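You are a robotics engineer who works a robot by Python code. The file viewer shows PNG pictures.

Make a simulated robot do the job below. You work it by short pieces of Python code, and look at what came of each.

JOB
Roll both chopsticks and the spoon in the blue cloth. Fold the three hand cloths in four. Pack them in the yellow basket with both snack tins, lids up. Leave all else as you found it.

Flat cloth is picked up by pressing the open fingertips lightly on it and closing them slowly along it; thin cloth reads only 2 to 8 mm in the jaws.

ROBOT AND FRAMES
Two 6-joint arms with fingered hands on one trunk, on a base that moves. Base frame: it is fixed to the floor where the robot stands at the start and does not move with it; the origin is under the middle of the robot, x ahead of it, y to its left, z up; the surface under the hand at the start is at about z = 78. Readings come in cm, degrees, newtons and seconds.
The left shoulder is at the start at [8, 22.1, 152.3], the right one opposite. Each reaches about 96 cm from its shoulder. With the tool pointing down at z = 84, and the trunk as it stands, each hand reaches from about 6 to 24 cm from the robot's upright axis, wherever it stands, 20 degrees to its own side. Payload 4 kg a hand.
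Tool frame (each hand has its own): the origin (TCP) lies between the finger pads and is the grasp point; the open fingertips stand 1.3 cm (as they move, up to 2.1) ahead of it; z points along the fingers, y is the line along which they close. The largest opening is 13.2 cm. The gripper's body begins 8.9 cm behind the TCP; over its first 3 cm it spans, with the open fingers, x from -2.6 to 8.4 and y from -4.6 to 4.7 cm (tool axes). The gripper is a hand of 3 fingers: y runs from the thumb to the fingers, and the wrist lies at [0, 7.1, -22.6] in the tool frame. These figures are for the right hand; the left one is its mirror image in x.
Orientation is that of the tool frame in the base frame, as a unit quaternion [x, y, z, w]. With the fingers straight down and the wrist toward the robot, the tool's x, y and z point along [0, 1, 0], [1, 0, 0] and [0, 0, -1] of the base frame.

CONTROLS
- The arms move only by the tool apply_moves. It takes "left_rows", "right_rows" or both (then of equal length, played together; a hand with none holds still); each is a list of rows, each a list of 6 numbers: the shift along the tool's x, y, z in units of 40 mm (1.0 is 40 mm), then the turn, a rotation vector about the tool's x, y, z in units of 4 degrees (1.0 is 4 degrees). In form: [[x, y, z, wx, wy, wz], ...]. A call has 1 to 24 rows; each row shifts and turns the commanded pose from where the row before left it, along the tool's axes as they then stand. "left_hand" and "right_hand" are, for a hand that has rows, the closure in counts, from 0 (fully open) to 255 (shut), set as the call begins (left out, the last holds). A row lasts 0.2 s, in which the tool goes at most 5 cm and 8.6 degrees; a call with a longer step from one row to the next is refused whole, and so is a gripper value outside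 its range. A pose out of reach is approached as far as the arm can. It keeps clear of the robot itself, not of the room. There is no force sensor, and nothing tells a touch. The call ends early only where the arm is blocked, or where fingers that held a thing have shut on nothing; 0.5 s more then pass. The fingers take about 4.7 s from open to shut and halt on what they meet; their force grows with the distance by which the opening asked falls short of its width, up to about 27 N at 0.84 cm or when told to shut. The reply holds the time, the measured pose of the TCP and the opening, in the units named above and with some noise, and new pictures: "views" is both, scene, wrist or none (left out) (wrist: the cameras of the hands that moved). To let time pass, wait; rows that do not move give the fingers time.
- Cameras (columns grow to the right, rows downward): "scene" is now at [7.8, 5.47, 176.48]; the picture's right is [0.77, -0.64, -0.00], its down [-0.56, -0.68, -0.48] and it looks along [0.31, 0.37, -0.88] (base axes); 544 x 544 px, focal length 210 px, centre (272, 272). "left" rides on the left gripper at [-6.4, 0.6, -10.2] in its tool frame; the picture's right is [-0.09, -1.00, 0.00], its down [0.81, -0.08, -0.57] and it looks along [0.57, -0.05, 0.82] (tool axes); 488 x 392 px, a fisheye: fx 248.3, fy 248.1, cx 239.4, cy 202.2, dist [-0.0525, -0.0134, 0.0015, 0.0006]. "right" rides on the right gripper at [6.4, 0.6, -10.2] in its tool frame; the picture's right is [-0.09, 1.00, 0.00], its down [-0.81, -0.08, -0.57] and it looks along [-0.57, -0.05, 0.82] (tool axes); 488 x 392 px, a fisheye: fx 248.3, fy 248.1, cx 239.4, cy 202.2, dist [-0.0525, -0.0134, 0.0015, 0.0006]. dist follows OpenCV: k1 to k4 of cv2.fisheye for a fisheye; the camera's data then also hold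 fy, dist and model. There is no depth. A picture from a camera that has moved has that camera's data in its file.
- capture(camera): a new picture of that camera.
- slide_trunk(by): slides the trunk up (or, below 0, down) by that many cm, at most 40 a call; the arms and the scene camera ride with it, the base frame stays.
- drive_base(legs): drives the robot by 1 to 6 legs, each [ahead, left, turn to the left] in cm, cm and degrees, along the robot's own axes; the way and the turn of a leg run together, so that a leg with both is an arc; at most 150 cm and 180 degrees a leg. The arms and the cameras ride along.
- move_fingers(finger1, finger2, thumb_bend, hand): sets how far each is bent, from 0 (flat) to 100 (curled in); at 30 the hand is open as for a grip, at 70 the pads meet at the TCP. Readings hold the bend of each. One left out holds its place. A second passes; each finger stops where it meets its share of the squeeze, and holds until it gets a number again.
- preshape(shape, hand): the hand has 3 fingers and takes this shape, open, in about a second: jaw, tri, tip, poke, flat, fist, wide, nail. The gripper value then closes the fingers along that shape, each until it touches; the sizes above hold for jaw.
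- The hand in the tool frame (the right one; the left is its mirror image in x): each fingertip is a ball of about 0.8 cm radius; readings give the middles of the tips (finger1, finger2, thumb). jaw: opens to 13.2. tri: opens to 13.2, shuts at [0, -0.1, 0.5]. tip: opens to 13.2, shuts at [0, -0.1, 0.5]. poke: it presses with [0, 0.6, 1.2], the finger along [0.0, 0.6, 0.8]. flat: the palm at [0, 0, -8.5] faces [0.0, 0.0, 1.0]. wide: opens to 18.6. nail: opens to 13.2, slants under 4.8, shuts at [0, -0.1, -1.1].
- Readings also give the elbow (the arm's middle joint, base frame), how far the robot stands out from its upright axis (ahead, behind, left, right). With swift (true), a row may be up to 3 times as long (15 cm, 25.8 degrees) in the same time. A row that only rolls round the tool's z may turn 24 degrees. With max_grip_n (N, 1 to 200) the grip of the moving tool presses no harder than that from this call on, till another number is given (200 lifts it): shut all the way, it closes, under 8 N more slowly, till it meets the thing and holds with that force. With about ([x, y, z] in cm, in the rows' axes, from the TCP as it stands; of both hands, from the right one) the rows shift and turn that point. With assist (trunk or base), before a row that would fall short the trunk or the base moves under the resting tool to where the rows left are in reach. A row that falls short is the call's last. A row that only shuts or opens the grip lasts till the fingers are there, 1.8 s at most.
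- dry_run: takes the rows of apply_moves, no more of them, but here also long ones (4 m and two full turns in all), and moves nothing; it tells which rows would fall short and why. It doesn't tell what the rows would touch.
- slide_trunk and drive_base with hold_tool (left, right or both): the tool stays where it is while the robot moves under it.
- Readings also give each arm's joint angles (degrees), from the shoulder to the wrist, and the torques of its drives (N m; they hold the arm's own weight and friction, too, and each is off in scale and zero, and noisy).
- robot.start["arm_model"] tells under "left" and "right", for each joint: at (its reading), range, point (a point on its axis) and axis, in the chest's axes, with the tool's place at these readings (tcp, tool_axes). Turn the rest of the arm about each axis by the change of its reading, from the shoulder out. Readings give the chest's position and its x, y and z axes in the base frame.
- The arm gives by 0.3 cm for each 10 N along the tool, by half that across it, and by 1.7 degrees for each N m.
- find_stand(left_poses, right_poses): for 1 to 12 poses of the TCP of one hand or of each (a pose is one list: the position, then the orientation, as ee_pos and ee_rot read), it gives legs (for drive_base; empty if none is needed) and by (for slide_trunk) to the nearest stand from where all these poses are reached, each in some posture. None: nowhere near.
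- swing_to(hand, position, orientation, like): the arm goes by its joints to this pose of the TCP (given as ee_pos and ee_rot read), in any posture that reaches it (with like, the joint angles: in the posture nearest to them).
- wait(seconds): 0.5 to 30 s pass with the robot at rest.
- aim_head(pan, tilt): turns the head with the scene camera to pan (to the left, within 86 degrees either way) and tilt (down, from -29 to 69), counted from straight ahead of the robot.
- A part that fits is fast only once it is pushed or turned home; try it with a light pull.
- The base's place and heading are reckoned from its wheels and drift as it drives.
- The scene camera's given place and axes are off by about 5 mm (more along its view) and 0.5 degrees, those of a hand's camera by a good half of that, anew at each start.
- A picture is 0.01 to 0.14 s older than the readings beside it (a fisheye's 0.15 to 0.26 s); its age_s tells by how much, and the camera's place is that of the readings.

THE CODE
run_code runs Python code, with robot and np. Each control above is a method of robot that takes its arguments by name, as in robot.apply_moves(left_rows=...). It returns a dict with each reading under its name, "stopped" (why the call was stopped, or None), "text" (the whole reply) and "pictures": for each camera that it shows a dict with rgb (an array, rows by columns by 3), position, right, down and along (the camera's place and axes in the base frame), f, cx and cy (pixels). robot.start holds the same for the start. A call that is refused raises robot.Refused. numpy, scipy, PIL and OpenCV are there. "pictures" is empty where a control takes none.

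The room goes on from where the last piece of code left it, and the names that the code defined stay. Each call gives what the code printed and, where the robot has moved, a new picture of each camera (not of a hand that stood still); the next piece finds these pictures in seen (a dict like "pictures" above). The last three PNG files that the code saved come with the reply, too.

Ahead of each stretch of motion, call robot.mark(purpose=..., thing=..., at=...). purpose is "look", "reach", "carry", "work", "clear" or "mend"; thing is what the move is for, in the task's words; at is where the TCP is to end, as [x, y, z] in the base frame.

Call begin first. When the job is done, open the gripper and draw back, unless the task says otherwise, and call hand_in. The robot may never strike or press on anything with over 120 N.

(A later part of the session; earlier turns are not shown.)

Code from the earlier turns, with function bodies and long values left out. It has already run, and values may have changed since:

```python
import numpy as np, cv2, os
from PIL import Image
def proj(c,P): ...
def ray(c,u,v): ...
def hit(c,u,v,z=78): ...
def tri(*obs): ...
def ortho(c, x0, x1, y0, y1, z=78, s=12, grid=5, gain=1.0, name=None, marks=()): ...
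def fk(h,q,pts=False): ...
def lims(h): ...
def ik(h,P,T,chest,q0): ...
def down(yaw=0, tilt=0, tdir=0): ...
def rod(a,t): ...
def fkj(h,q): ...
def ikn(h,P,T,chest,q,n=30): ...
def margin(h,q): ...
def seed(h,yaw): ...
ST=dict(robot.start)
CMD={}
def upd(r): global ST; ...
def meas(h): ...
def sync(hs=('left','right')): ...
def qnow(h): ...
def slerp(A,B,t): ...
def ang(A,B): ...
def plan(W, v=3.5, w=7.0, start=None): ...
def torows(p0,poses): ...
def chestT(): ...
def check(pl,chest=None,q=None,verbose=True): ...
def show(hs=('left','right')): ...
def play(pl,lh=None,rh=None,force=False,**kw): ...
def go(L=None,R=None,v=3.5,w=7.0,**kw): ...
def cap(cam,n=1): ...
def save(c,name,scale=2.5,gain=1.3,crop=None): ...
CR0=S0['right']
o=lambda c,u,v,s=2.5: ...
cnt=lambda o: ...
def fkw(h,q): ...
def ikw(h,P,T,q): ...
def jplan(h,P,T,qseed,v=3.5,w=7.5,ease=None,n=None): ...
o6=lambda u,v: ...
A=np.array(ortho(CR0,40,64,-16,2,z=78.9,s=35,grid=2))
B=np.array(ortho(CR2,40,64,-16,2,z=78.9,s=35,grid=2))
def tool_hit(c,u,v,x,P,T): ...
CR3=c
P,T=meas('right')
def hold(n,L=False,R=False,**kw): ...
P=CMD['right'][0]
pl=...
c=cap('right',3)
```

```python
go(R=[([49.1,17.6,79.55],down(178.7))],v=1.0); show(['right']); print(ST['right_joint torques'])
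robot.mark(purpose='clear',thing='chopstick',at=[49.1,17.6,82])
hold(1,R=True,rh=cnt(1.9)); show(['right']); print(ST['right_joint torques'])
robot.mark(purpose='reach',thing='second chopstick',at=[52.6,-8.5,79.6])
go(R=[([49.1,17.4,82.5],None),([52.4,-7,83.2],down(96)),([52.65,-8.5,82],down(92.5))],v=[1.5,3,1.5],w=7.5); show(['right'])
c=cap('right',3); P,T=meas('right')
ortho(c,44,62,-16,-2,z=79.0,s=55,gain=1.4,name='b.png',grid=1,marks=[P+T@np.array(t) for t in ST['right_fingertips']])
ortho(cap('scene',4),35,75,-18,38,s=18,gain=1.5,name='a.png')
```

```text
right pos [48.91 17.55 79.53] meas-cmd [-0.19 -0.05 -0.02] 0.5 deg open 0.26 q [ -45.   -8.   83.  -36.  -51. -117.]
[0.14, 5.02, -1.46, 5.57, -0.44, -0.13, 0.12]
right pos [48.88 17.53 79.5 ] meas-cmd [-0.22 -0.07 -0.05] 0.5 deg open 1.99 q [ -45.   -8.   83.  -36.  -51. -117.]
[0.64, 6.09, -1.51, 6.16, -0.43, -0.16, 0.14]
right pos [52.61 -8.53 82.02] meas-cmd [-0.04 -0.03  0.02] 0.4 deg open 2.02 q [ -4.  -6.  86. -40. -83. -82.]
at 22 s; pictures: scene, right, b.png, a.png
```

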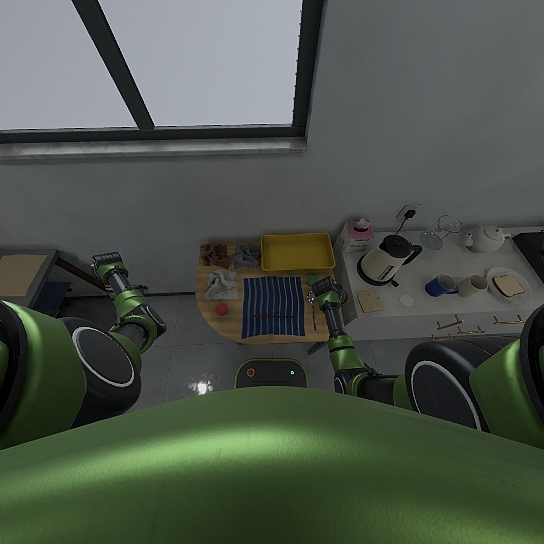

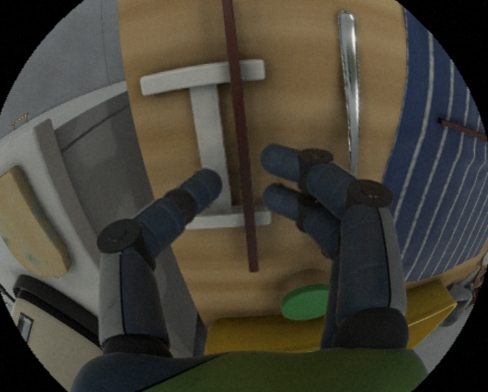

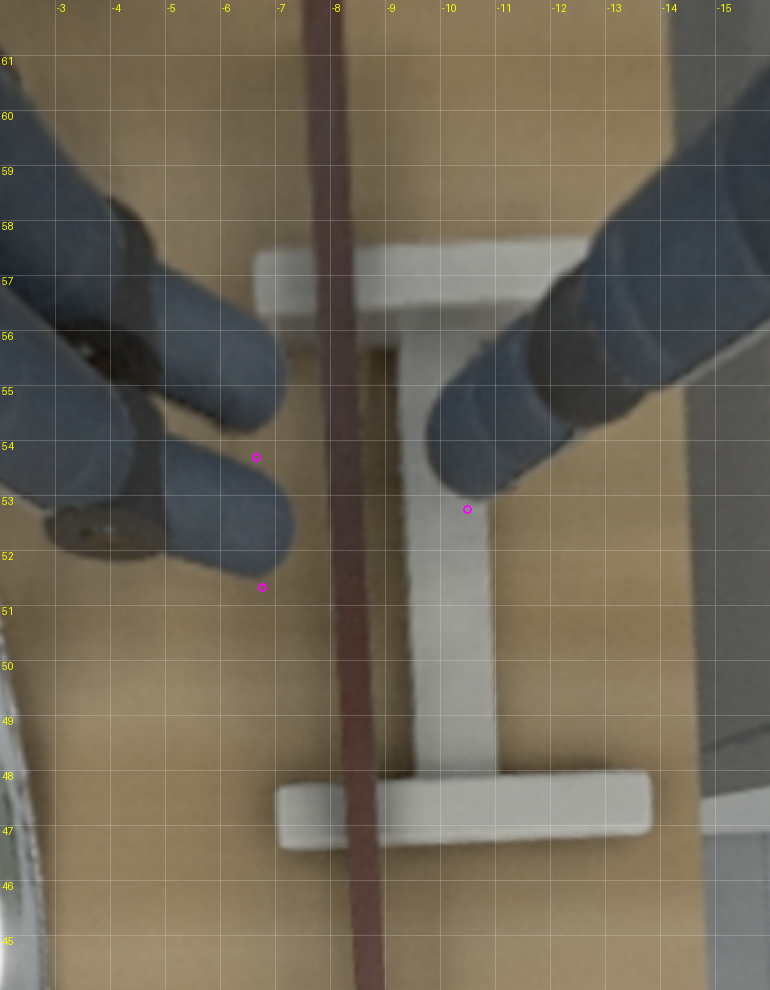

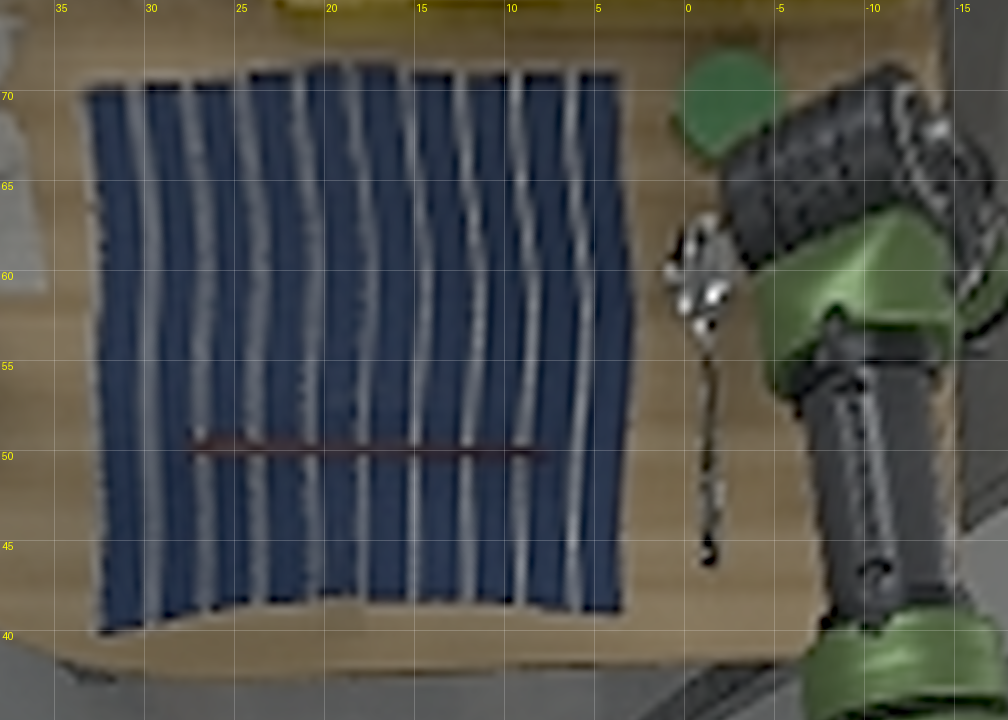

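```python
go(R=[([52.65,-8.3,79.75],None)],v=1.0); show(['right'])
hold(1,R=True,rh=255,max_grip_n=6); show(['right'])
assert ST['right_opening']>0.15
robot.mark(purpose='carry',thing='second chopstick onto the blue cloth',at=[52.5,17.6,79.8])
P=CMD['right'][0]
go(R=[(P+[0,0,1.6],None),(P+[0,.5,4],down(96)),([52.5,16,83.5],down(175)),([52.5,17.6,81],down(179))],v=[.8,1.5,3,1.5],w=7.5); show(['right'])
c=cap('right',3)
ortho(c,38,62,0,36,z=78.4,s=30,gain=1.4,name='b.png',grid=2,marks=[meas('right')[0]])
```

```text
right pos [52.56 -8.36 79.96] meas-cmd [-0.09 -0.06  0.21] 0.5 deg open 2.06 q [ -5.  -5.  81. -41. -80. -80.]
right pos [52.59 -8.35 79.85] meas-cmd [-0.06 -0.05  0.1 ] 0.4 deg open 0.48 q [ -4.  -5.  81. -41. -80. -80.]
right pos [52.32 17.58 80.98] meas-cmd [-0.18 -0.02 -0.02] 0.2 deg open 0.43 q [ -40.   -5.   83.  -33.  -50. -124.]
at 29 s; pictures: scene, right, b.png
```

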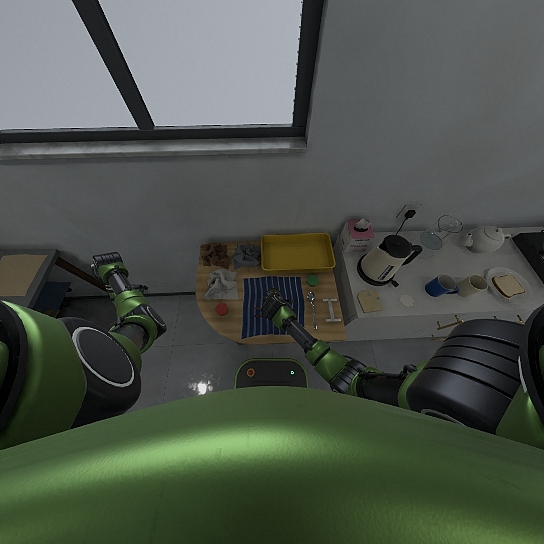

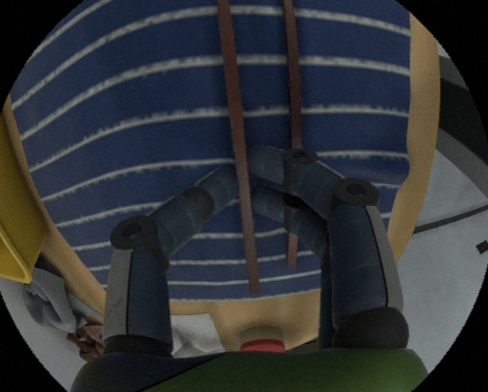

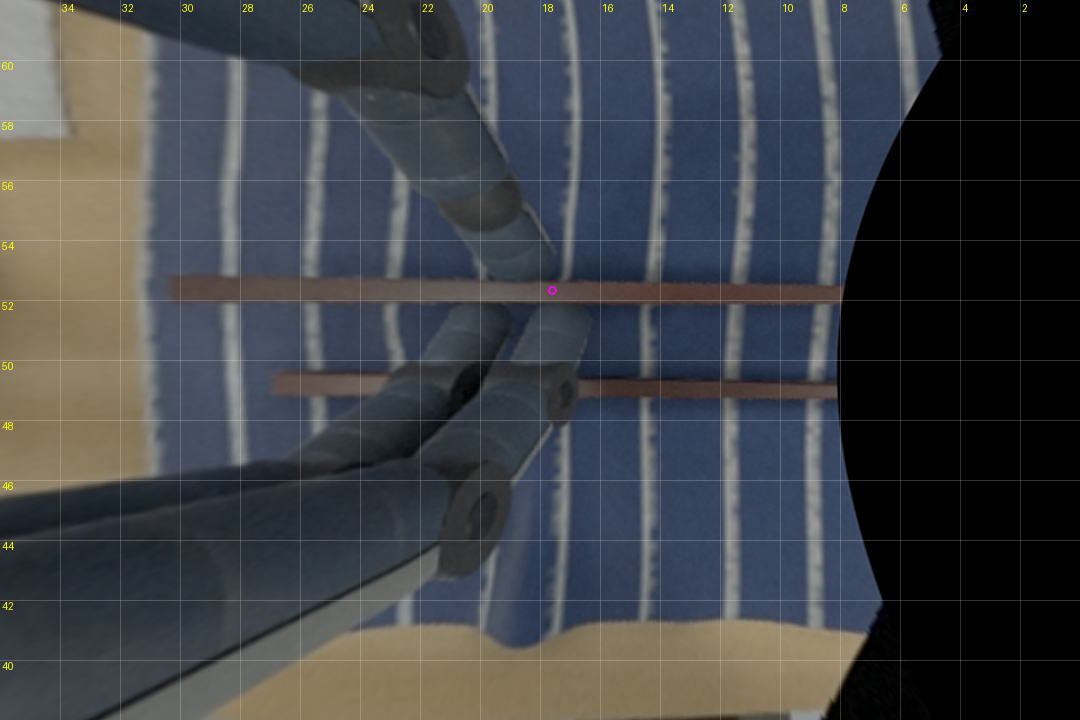

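```python
go(R=[([52.1,17.6,79.85],down(179))],v=1.0); show(['right'])
robot.mark(purpose='clear',thing='second chopstick',at=[52.1,17.6,82])
hold(1,R=True,rh=cnt(1.4)); show(['right'])
robot.mark(purpose='reach',thing='spoon',at=[53,-1.4,79.5])
go(R=[([52.1,17.4,82.3],None)],v=1.5)
go(R=[([52.8,0,83],down(96)),([53,-1.35,82],down(92))],v=[3,1.5],w=7.5,rh=cnt(2.4)); show(['right'])
c=cap('right',3); P,T=meas('right'); CR5=c
ortho(c,42,64,-8,18,z=78.9,s=40,gain=1.4,name='b.png',grid=1,marks=[P+T@np.array(t) for t in ST['right_fingertips']])
ortho(cap('scene',4),35,75,-18,38,s=18,gain=1.5,name='a.png')
```

```text
right pos [51.91 17.53 79.85] meas-cmd [-0.19 -0.07  0.  ] 0.2 deg open 0.43 q [ -41.   -5.   81.  -34.  -49. -122.]
right pos [51.88 17.53 79.83] meas-cmd [-0.22 -0.07 -0.02] 0.2 deg open 1.32 q [ -41.   -5.   81.  -34.  -49. -122.]
right pos [52.84 -1.37 82.04] meas-cmd [-0.16 -0.02  0.04] 0.4 deg open 2.28 q [-16.  -4.  84. -38. -91. -73.]
at 35 s; pictures: scene, right, b.png, a.png
```

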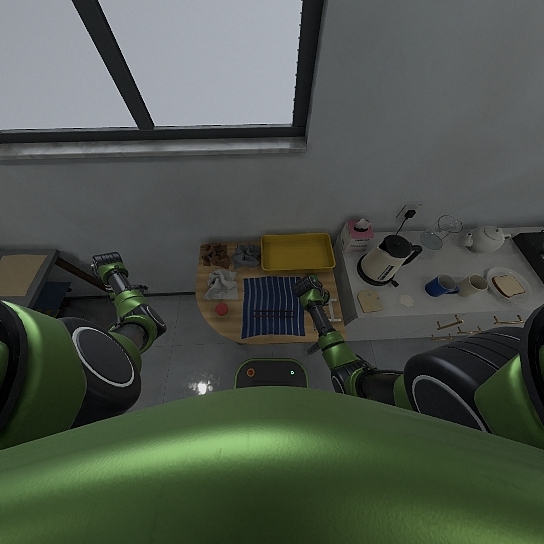

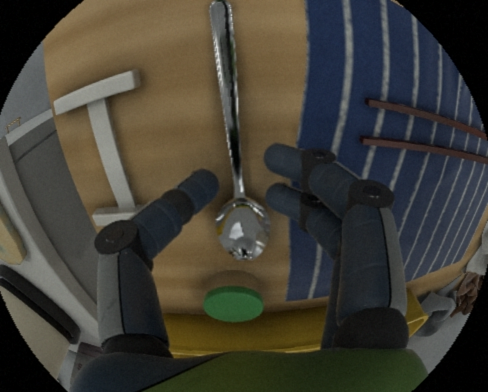

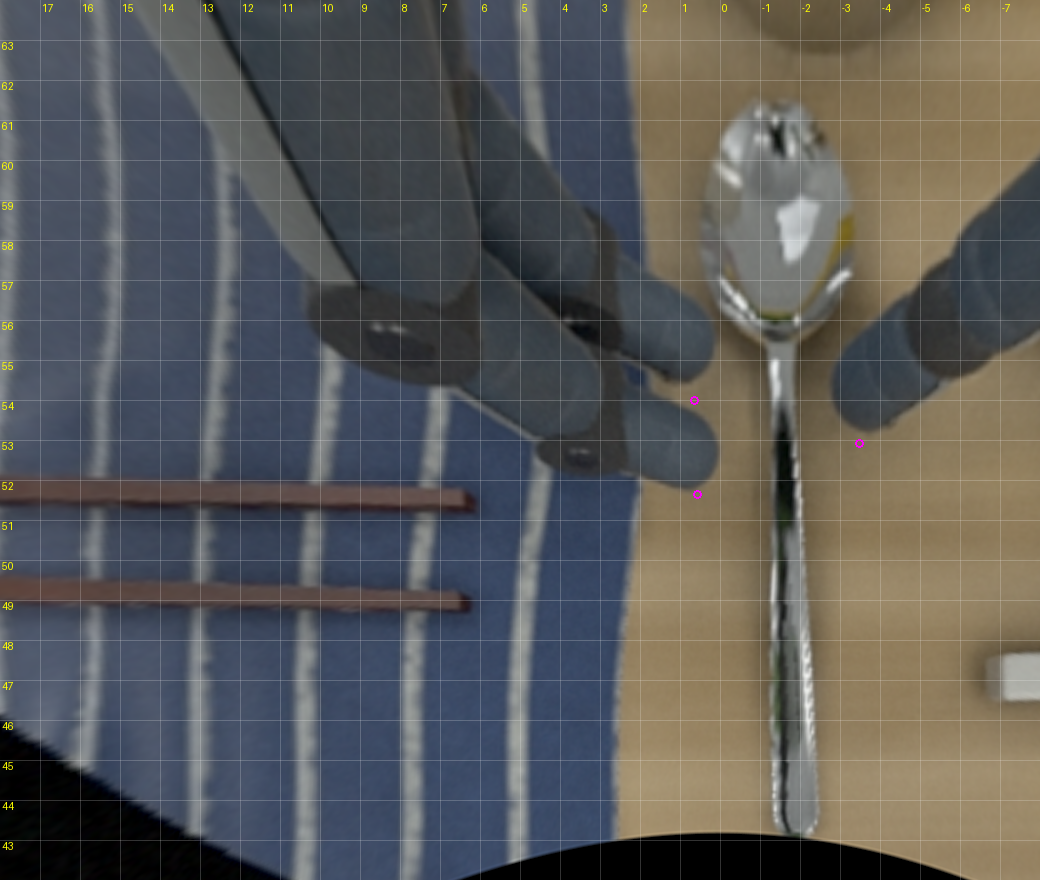

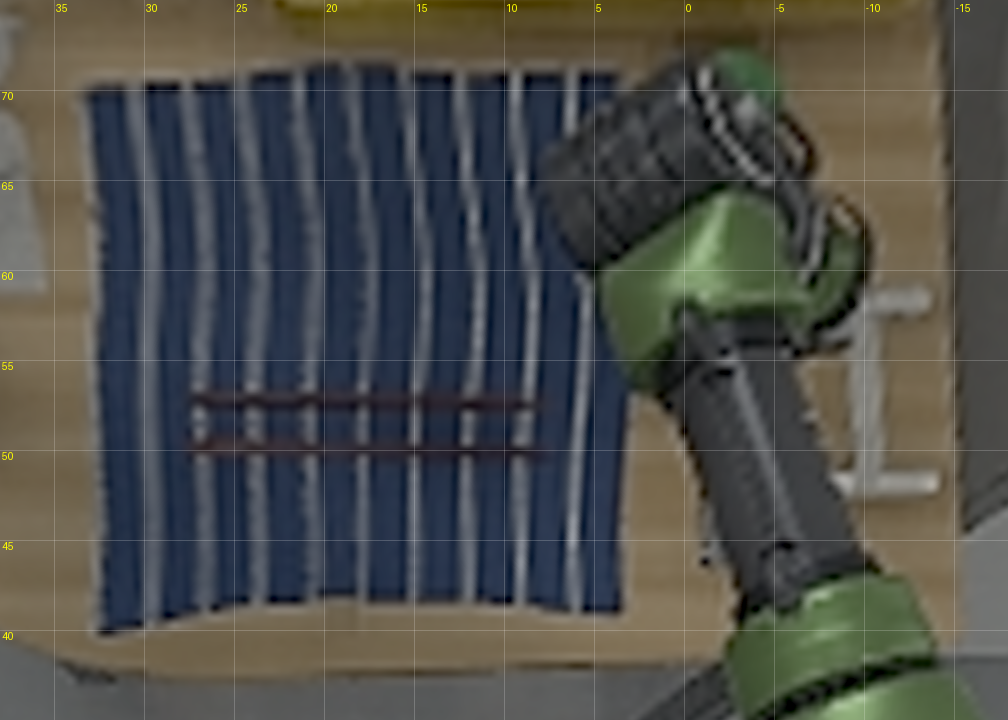

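```python
go(R=[([53.35,-1.55,79.45],None)],v=1.0); show(['right'])
hold(1,R=True,rh=255,max_grip_n=7); show(['right']); print(ST['right_fingertips'])
assert ST['right_opening']>0.1
robot.mark(purpose='carry',thing='spoon onto the blue cloth',at=[50.6,18.3,80.3])
P=CMD['right'][0]
go(R=[(P+[0,0,1.6],None),(P+[0,.3,3.5],down(94))],v=[.8,1.2]); show(['right'])
c=cap('right',2); save(c,'a.png')
```

```text
right pos [53.17 -1.56 79.48] meas-cmd [-0.18 -0.01  0.03] 0.4 deg open 2.28 q [-16.  -2.  77. -39. -87. -70.]
right pos [53.22 -1.57 79.51] meas-cmd [-0.13 -0.02  0.06] 0.4 deg open 0.0 q [-16.  -2.  77. -39. -87. -70.]
[[1.23, 0.38, 0.47], [-1.18, 0.4, 0.39], [-0.01, -0.52, 0.33]]
Traceback (most recent call last):
  File "code19", line 4, in <module>
    assert ST['right_opening']>0.1
           ^^^^^^^^^^^^^^^^^^^^^^^
AssertionError
at 38 s; pictures: scene, right
```

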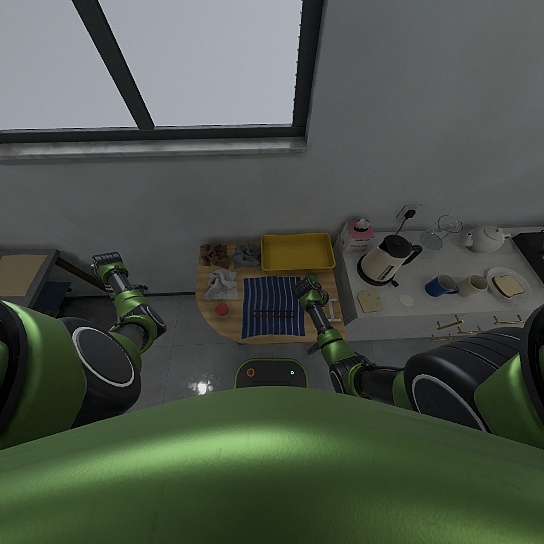

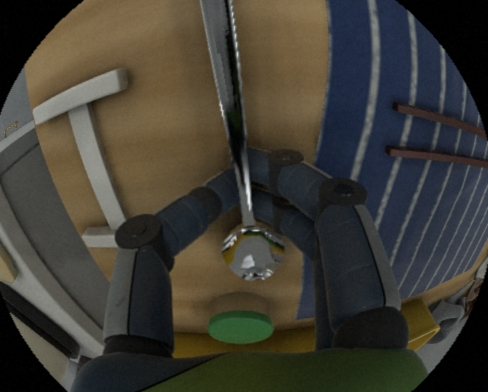

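```python
c=cap('right',3); save(c,'a.png',scale=5,crop=(150,0,370,290))
ims=[]
for z in (79.0,79.6):
    for cc in (CR3,CR5,CR0):
        ims.append(np.array(ortho(cc,42,63,-5,2,z=z,s=35,gain=1.4,grid=1)))
Image.fromarray(np.hstack(ims)).save('b.png')
```

```text
at 38 s; pictures: a.png, b.png
```

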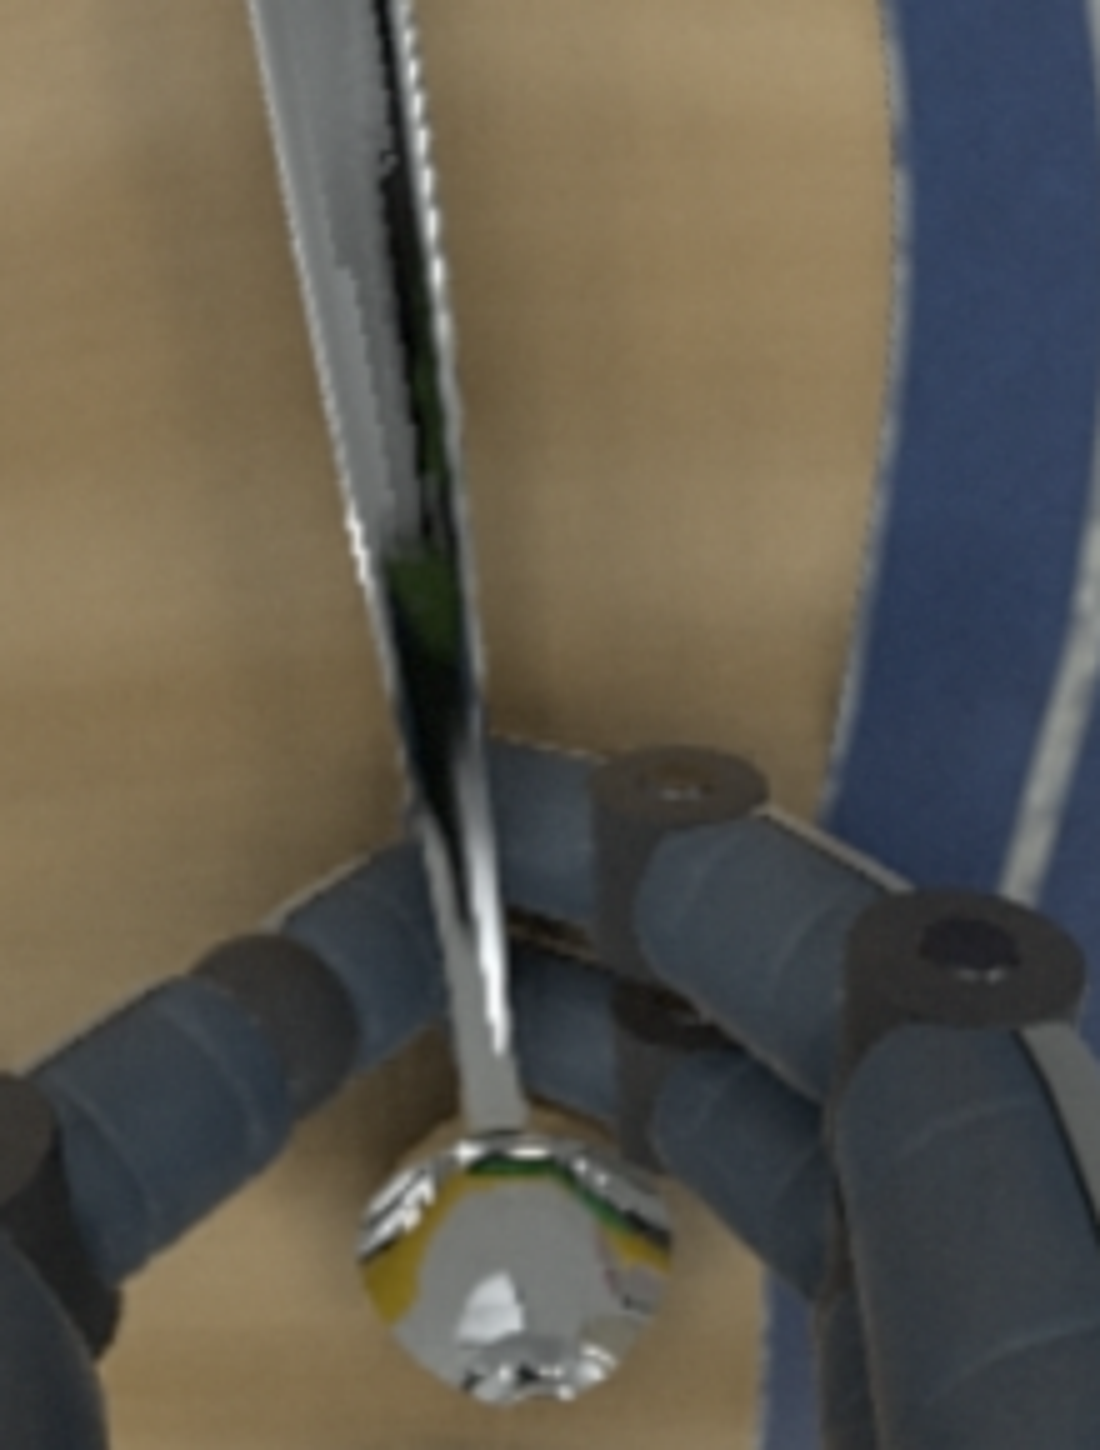

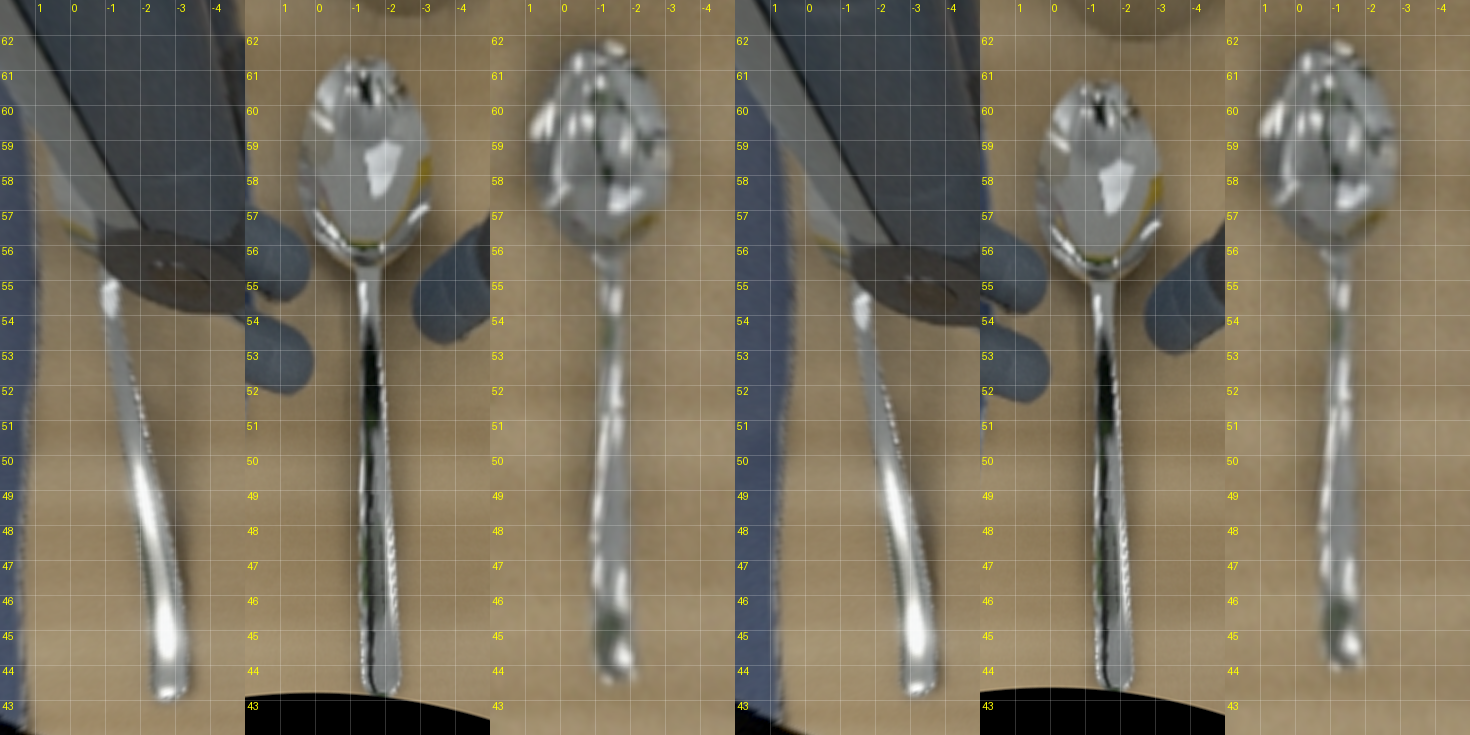

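```python
robot.mark(purpose='mend',thing='spoon',at=[53.0,-1.55,79.95])
hold(1,R=True,rh=cnt(1.8))
go(R=[([53.0,-1.55,79.97],down(92,9,182))],v=1.0,w=5); show(['right'])
c=cap('right',3); P,T=meas('right')
ortho(c,42,64,-8,6,z=79.4,s=45,gain=1.4,name='b.png',grid=1,marks=[P+T@np.array(t) for t in ST['right_fingertips']])
```

```text
right pos [52.91 -1.63 80.06] meas-cmd [-0.09 -0.08  0.09] 0.4 deg open 1.85 q [-17.  -8.  84. -41. -82. -64.]
at 40 s; pictures: scene, right, b.png
```

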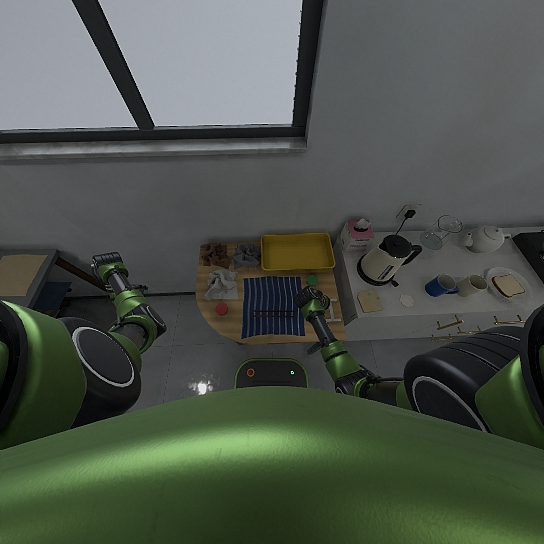

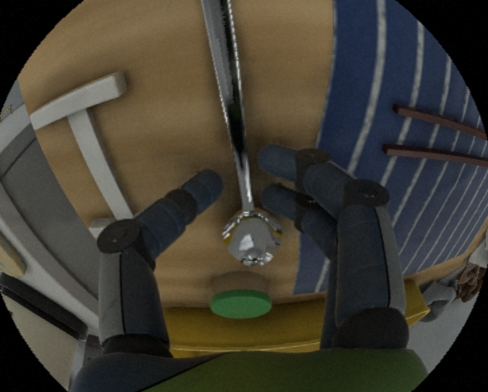

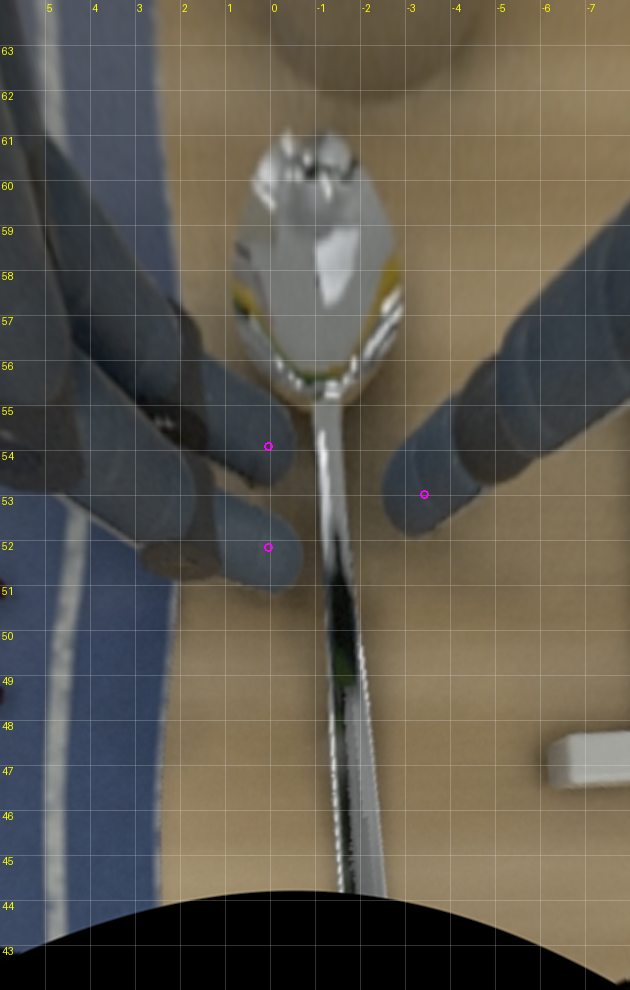

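```python
go(R=[([53.0,-1.33,79.87],down(94,9,184))],v=1.0,w=5)
hold(1,R=True,rh=255,max_grip_n=5); show(['right']); print(ST['right_fingertips'])
c=cap('right',3); save(c,'a.png',scale=5,crop=(150,60,370,290))
```

```text
right pos [52.86 -1.36 79.89] meas-cmd [-0.14 -0.03  0.02] 0.6 deg open 0.43 q [-18.  -8.  84. -42. -81. -64.]
[[1.26, 0.83, 0.47], [-1.19, 0.89, 0.56], [-0.04, -1.11, 0.29]]
at 42 s; pictures: scene, right, a.png
```

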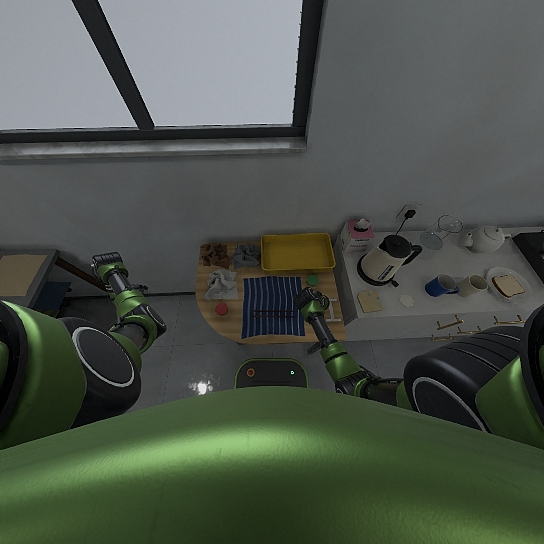

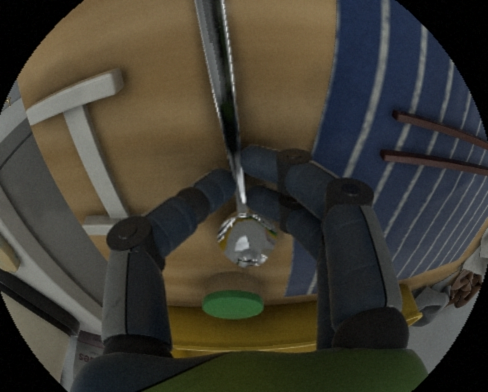

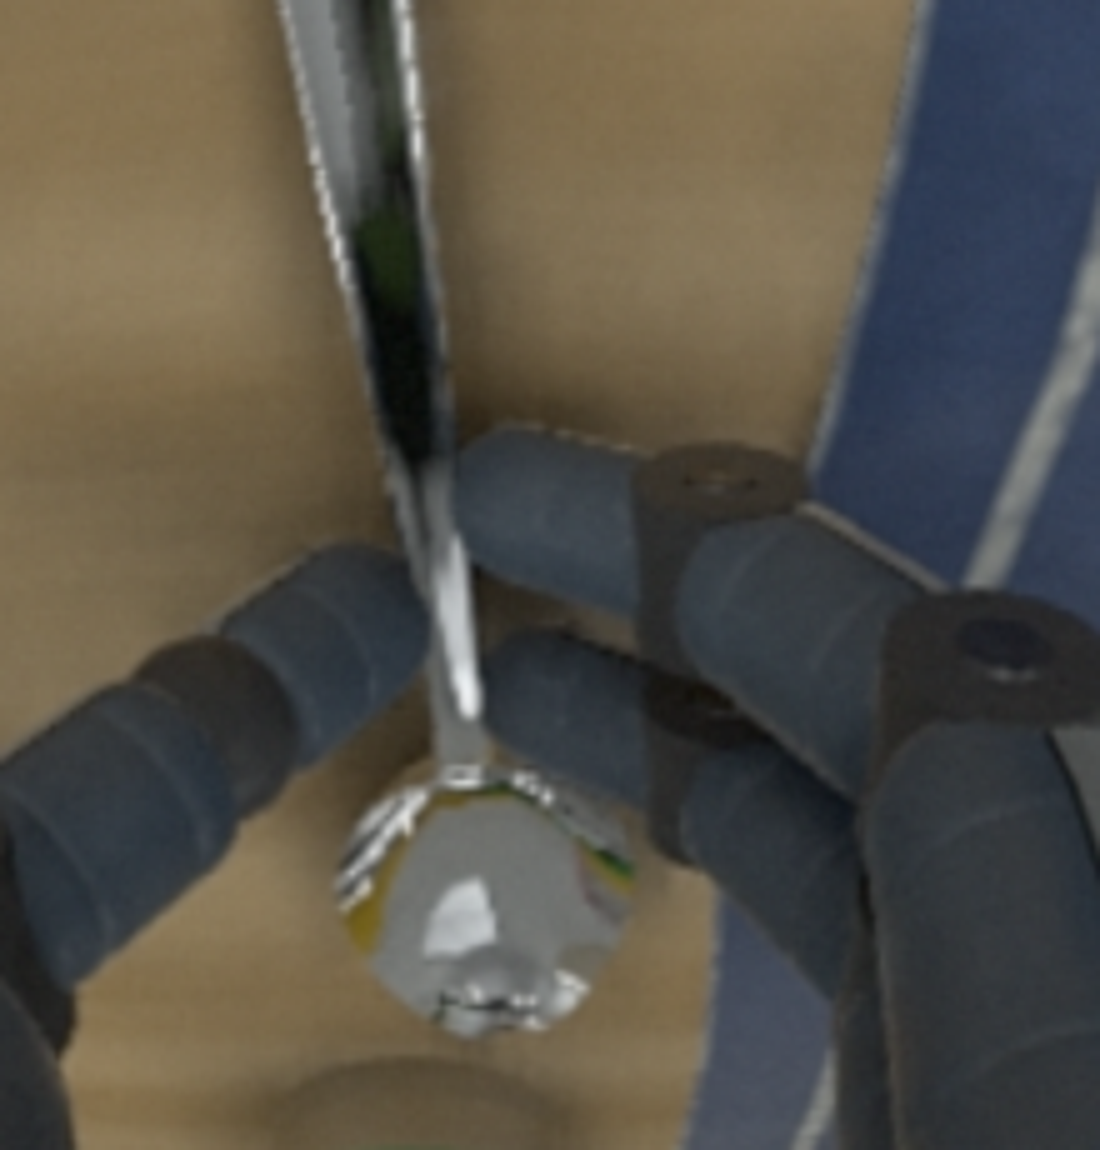

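```python
robot.mark(purpose='carry',thing='spoon onto the blue cloth',at=[50.7,18.1,80.5])
P=CMD['right'][0]
go(R=[(P+[0,0,1.6],None),(P+[0,.6,3],down(98,9,188)),([50.8,16.5,82.8],down(174,9,264)),([50.7,18.1,81.6],down(179,9,269))],v=[.8,1.2,2.5,1.2],w=6); show(['right'])
c=cap('right',3)
ortho(c,38,62,0,36,z=79.5,s=30,gain=1.4,name='b.png',grid=2,marks=[meas('right')[0]])
```

```text
right pos [50.55 18.12 81.62] meas-cmd [-0.15  0.02  0.02] 0.2 deg open 0.46 q [ -38.  -10.   88.  -26.  -44. -124.]
at 47 s; pictures: scene, right, b.png
```

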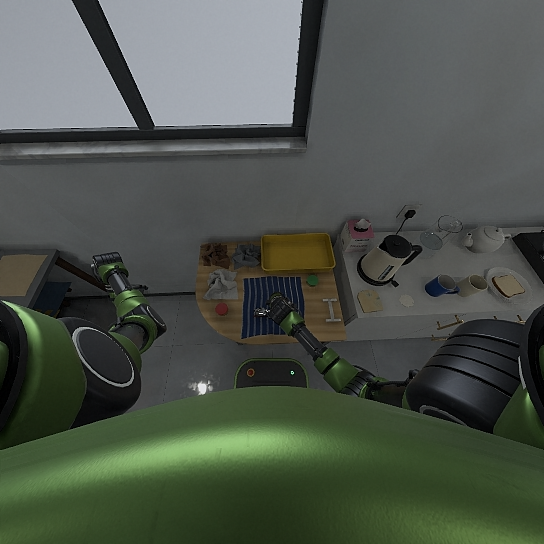

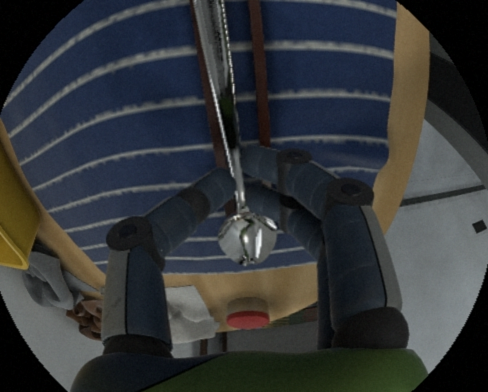

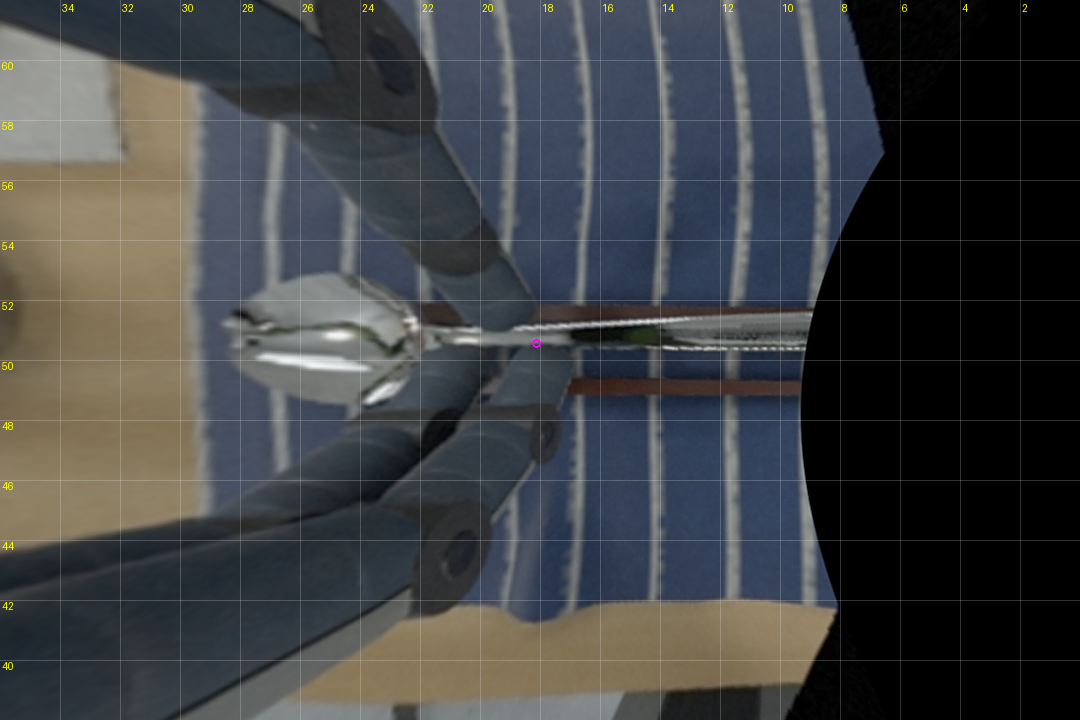

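```python
go(R=[([50.5,18.1,80.45],down(180,9,270))],v=.8); show(['right'])
robot.mark(purpose='clear',thing='spoon',at=[50.5,18.1,83])
hold(1,R=True,rh=cnt(2.2)); show(['right'])
sync(['left'])
pL=jplan('left',[43,25.5,85],down(-180),[-45,-10,95,-30,-55,125],v=4.2,w=8)
print(np.array([p for p,_ in pL]).round(1).T)
print([round(np.degrees(np.arccos(-T[2,2]))) for _,T in pL])
check({'left':pL})
```

```text
right pos [50.34 18.07 80.5 ] meas-cmd [-0.16 -0.03  0.05] 0.4 deg open 0.46 q [ -38.  -10.   86.  -26.  -42. -125.]
right pos [50.32 18.07 80.49] meas-cmd [-0.18 -0.03  0.04] 0.4 deg open 2.16 q [ -38.  -10.   86.  -26.  -42. -125.]
[[53.3 54.7 56.  57.2 58.2 59.1 59.7 60.2 60.4 60.4 60.2 59.8 59.3 58.5
  57.7 56.7 55.7 54.6 53.6 52.5 51.4 50.4 49.5 48.5 47.6 46.7 45.8 44.9
  44.  43. ]
 [76.  75.8 75.3 74.8 74.  73.2 72.1 70.9 69.6 68.1 66.5 64.8 63.  61.2
  59.3 57.4 55.4 53.4 51.4 49.3 47.1 44.9 42.7 40.3 37.9 35.5 33.  30.5
  28.  25.5]
 [88.5 88.2 88.  88.1 88.4 88.8 89.2 89.8 90.3 90.8 91.3 91.6 91.9 92.
  91.9 91.7 91.3 90.8 90.2 89.4 88.6 87.8 87.  86.3 85.6 85.1 84.8 84.6
  84.7 85. ]]
code24:8: RuntimeWarning: invalid value encountered in arccos
  print([round(np.degrees(np.arccos(-T[2,2]))) for _,T in pL])
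Traceback (most recent call last):
  File "code24", line 8, in <module>
    print([round(np.degrees(np.arccos(-T[2,2]))) for _,T in pL])
           ~~~~~^^^^^^^^^^^^^^^^^^^^^^^^^^^^^^^^
ValueError: cannot convert float NaN to integer
at 49 s; pictures: scene, right
```

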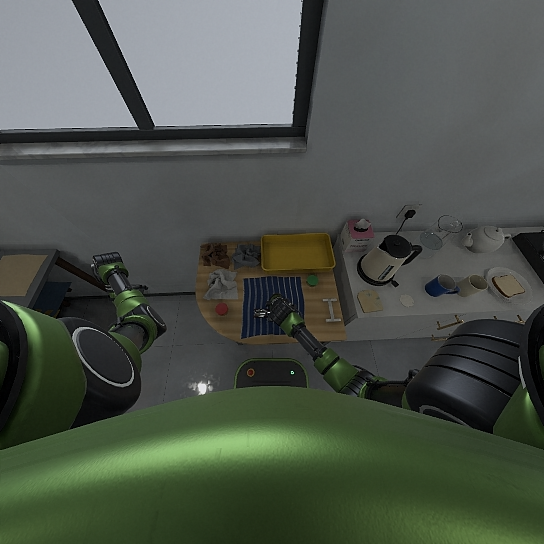

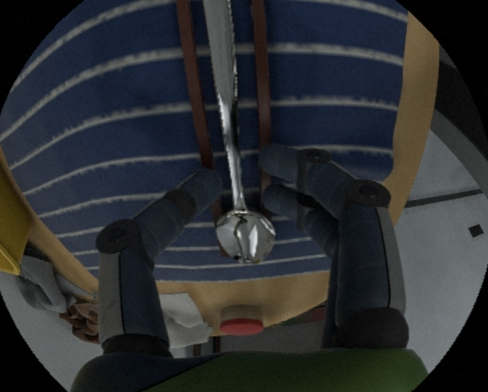

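```python
pL=jplan('left',[43,25.5,85],down(-180),[-45,-10,95,-30,-55,125],v=4.2,w=8)
check({'left':pL}); n1=17
def resample(p0,poses,n):
    ps=[p0]+list(poses); out=[]
    for j in range(1,n+1):
        s=j*(len(ps)-1)/n; i=min(int(s),len(ps)-2); f=s-i
        out.append((ps[i][0]*(1-f)+ps[i+1][0]*f,slerp(ps[i][1],ps[i+1][1],f)))
    return out
pR=plan({'right':[([50.2,17.6,83.2],down(180,6,270)),([43,9.5,85],down(180))]},v=[1.0,1.2])['right']
pR=pR+[pR[-1]]*(len(pL)-len(pR))
d=robot.dry_run(left_rows=torows(CMD['left'],pL[:n1]),right_rows=torows(CMD['right'],pR[:n1])); print(d['text'][:200])
assert 'every row' in d['text']
robot.mark(purpose='reach',thing='near edge of the blue cloth',at=[43,25.5,85])
play({'left':pL[:n1],'right':pR[:n1]},lh=cnt(2.5),rh=cnt(2.5))
CL1=cap('left',4)
play({'left':pL[n1:]}); show()
CL2=cap('left',3); CR6=cap('right',3)
ortho(CL1,50,96,20,62,z=78.5,s=26,gain=1.4,name='a.png',grid=5)
A=np.array(ortho(CL2,35,57,17,36,z=78.2,s=36,gain=1.4,grid=1,marks=[meas('left')[0]])); B=np.array(ortho(CR6,35,57,-1,18,z=78.2,s=36,gain=1.4,grid=1,marks=[meas('right')[0]]))
Image.fromarray(np.hstack([A,B])).save('b.png')
```

```text
check left 30 rows; margins [ 65.  43.  42. 132.   6. -63.] err 0.00 max dq 10 end q [-42. -23. 105. -32. -54. 235.]
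every row is in reach
left fingertips at the last pose, as now bent (base frame): [[54.8, 58.5, 98.2], [52.5, 58.1, 97.6], [57.5, 53.1, 84.5]]
right fingertips at the last pose, as now bent (base fram
 check left 13 rows; margins [ 65.  43.  42. 132.  38. -63.] err 0.00 max dq 10 end q [-42. -23. 105. -32. -54. 235.]
Traceback (most recent call last):
  File "code25", line 17, in <module>
    play({'left':pL[n1:]}); show()
    ~~~~^^^^^^^^^^^^^^^^^^
  File "code5", line 53, in play
    check(pl); raise RuntimeError('plan leaves the joint ranges')
               ^^^^^^^^^^^^^^^^^^^^^^^^^^^^^^^^^^^^^^^^^^^^^^^^^^
RuntimeError: plan leaves the joint ranges
at 53 s; pictures: scene, right, left
```

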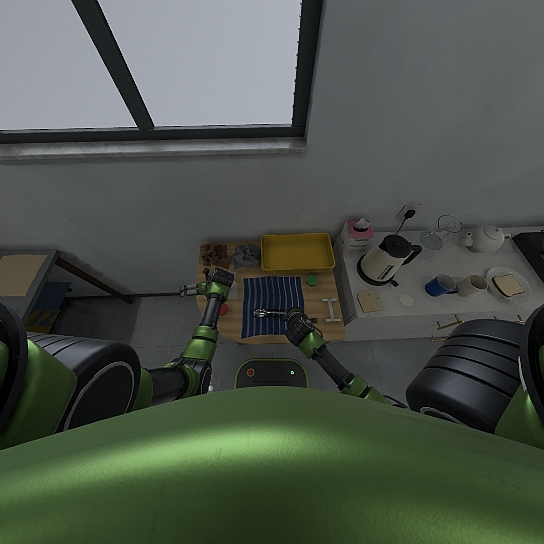

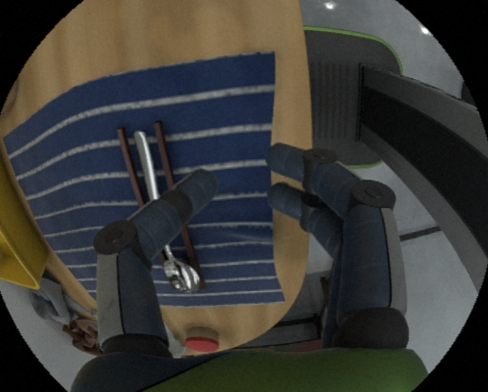

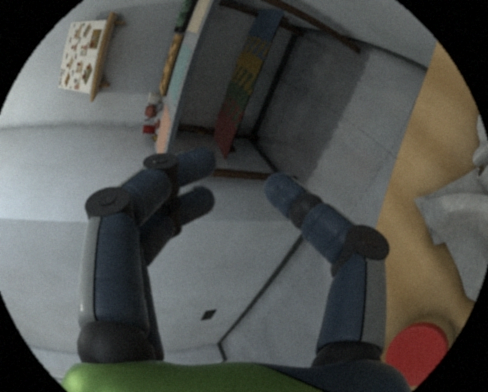

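```python
show(); sync(['left'])
pL=jplan('left',[43,25.5,85],down(-180),[-42,-23,105,-32,-54,-125],v=4.2,w=8.3)
print(np.array([p for p,_ in pL]).round(1).T)
print([round(np.degrees(np.arccos(np.clip(-T[2,2],-1,1)))) for _,T in pL])
check({'left':pL})
```

```text
left pos [55.63 55.32 91.35] meas-cmd [-0.07 -0.09  0.02] 0.2 deg open 2.42 q [ -6.  -3.  85. -30. -79. 113.]
right pos [42.89  9.4  85.08] meas-cmd [-0.11 -0.1   0.08] 0.3 deg open 2.47 q [ -39.  -25.  106.  -30.  -52. -128.]
[[56.9 58.2 59.4 60.6 61.6 62.6 63.5 64.2 64.7 65.  65.2 65.1 64.9 64.5
  63.8 63.  62.  60.9 59.7 58.3 56.9 55.4 53.9 52.5 51.  49.6 48.3 47.
  45.9 45.  44.1 43.5 43. ]
 [54.7 54.  53.  51.9 50.6 49.1 47.5 45.8 44.  42.1 40.1 38.2 36.2 34.3
  32.5 30.7 29.1 27.6 26.2 25.  24.1 23.3 22.7 22.3 22.1 22.  22.2 22.5
  22.9 23.4 24.1 24.8 25.5]
 [91.5 91.7 91.8 91.9 91.9 91.9 91.8 91.7 91.6 91.4 91.2 90.9 90.7 90.3
  90.  89.6 89.2 88.8 88.3 87.9 87.5 87.  86.6 86.2 85.9 85.6 85.3 85.1
  84.9 84.8 84.8 84.9 85. ]]
[69, 70, 70, 71, 71, 71, 70, 70, 69, 68, 67, 66, 64, 62, 60, 58, 56, 54, 51, 48, 45, 42, 39, 35, 32, 28, 24, 20, 17, 13, 8, 4, 0]
 check left 33 rows; margins [ 65.  43.  42. 132.  37.  47.] err 0.00 max dq 7 end q [ -42.  -23.  105.  -32.  -54. -125.]
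at 53 s; pictures: none, as the robot has not moved
```

```python
def hull(h):
    s=1 if h=='right' else -1
    pts=[[s*x,y,z] for x in (-4.5,8.6) for y in (-3,3) for z in (-8.9,-13)]+[[x,y,-9] for x in (-2.8,2.8) for y in (-4.7,4.7)]+[[x,y,-4.5] for x in (-2.3,2.3) for y in (-5.7,5.7)]
    return np.array(pts,float)
def lowest(h,poses): return np.array([(P+hull(h)@T.T)[:,2].min() for P,T in poses])
print(lowest('left',pL).round(1))
n=len(pL); A=CMD['left'][0]; B=np.array([43,25.5,85.])
p2=[]
for i,(P,T) in enumerate(pL):
    t=(i+1)/n; Q=A+(B-A)*t; Q=Q+(P-Q)*.45; Q[2]=P[2]+1.5*np.sin(np.pi*t); p2.append((Q,T))
print(lowest('left',p2).round(1)); print(check({'left':p2})[0])
print(np.array([p for p,_ in p2]).round(1).T)
d=robot.dry_run(left_rows=torows(CMD['left'],p2[:24])); print(d['text'][:200])
```

```text
[87.5 87.7 87.8 87.9 87.9 87.8 87.7 87.6 87.5 87.4 87.3 87.2 87.1 87.
 87.  86.9 86.9 86.9 86.8 86.9 86.9 87.  87.  87.2 87.3 87.5 87.7 87.9
 88.2 88.5 88.8 89.1 89.5]
[87.7 87.9 88.2 88.5 88.6 88.6 88.6 88.6 88.6 88.6 88.6 88.6 88.5 88.5
 88.5 88.4 88.4 88.3 88.3 88.3 88.3 88.3 88.3 88.3 88.3 88.4 88.5 88.6
 88.7 88.9 89.1 89.3 89.5]
 check left 33 rows; margins [ 65.  39.  39. 132.  36.  47.] err 0.00 max dq 8 end q [ -42.  -23.  105.  -32.  -54. -125.]
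True
[[56.  56.3 56.7 57.  57.3 57.5 57.7 57.8 57.8 57.8 57.6 57.4 57.1 56.7
  56.2 55.6 54.9 54.2 53.5 52.6 51.8 50.9 50.  49.1 48.3 47.4 46.6 45.9
  45.2 44.5 43.9 43.4 43. ]
 [54.6 53.7 52.8 51.8 50.7 49.5 48.3 47.1 45.7 44.4 43.  41.6 40.3 38.9
  37.6 36.3 35.1 33.9 32.8 31.8 30.8 30.  29.2 28.5 27.9 27.4 27.  26.6
  26.3 26.1 25.9 25.7 25.5]
 [91.7 92.  92.2 92.4 92.6 92.7 92.8 92.8 92.7 92.6 92.5 92.3 92.1 91.8
  91.5 91.1 90.7 90.2 89.8 89.3 88.8 88.3 87.9 87.4 86.9 86.5 86.1 85.8
  85.5 85.3 85.1 85.  85. ]]
every row is in reach
left fingertips at the last pose, as now bent (base frame): [[47.4, 26.9, 87.0], [49.4, 26.2, 88.2], [50.2, 30.1, 86.6]]
at 53 s; pictures: scene
```

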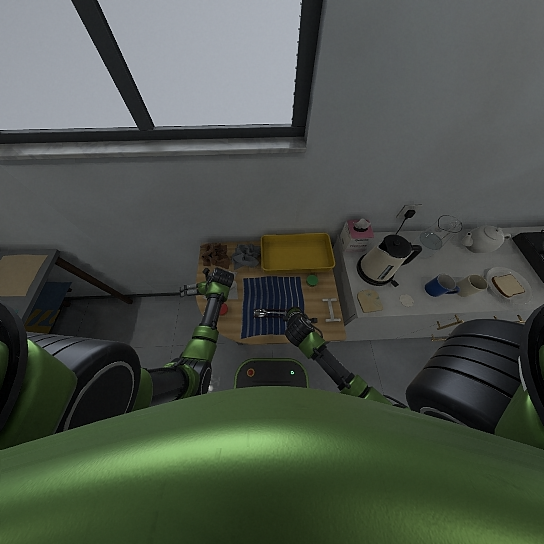

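```python
robot.mark(purpose='mend',thing='left hand to the near edge of the blue cloth',at=[43,25.5,85])
play({'left':p2[:11]})
CL1=cap('left',4)
play({'left':p2[11:]}); show()
CL2=cap('left',3); CR6=cap('right',3)
save(CL1,'a.png')
A=np.array(ortho(CL2,35,57,17,36,z=78.2,s=36,gain=1.4,grid=1,marks=[meas('left')[0]])); B=np.array(ortho(CR6,35,57,-1,18,z=78.2,s=36,gain=1.4,grid=1,marks=[meas('right')[0]]))
Image.fromarray(np.hstack([A,B])).save('b.png')
```

```text
left pos [42.95 25.47 85.12] meas-cmd [-0.05 -0.03  0.12] 0.2 deg open 2.42 q [ -43.  -24.  105.  -33.  -55. -124.]
right pos [42.84  9.4  85.09] meas-cmd [-0.16 -0.1   0.09] 0.3 deg open 2.47 q [ -39.  -25.  106.  -30.  -52. -128.]
at 61 s; pictures: scene, left, a.png, b.png
```

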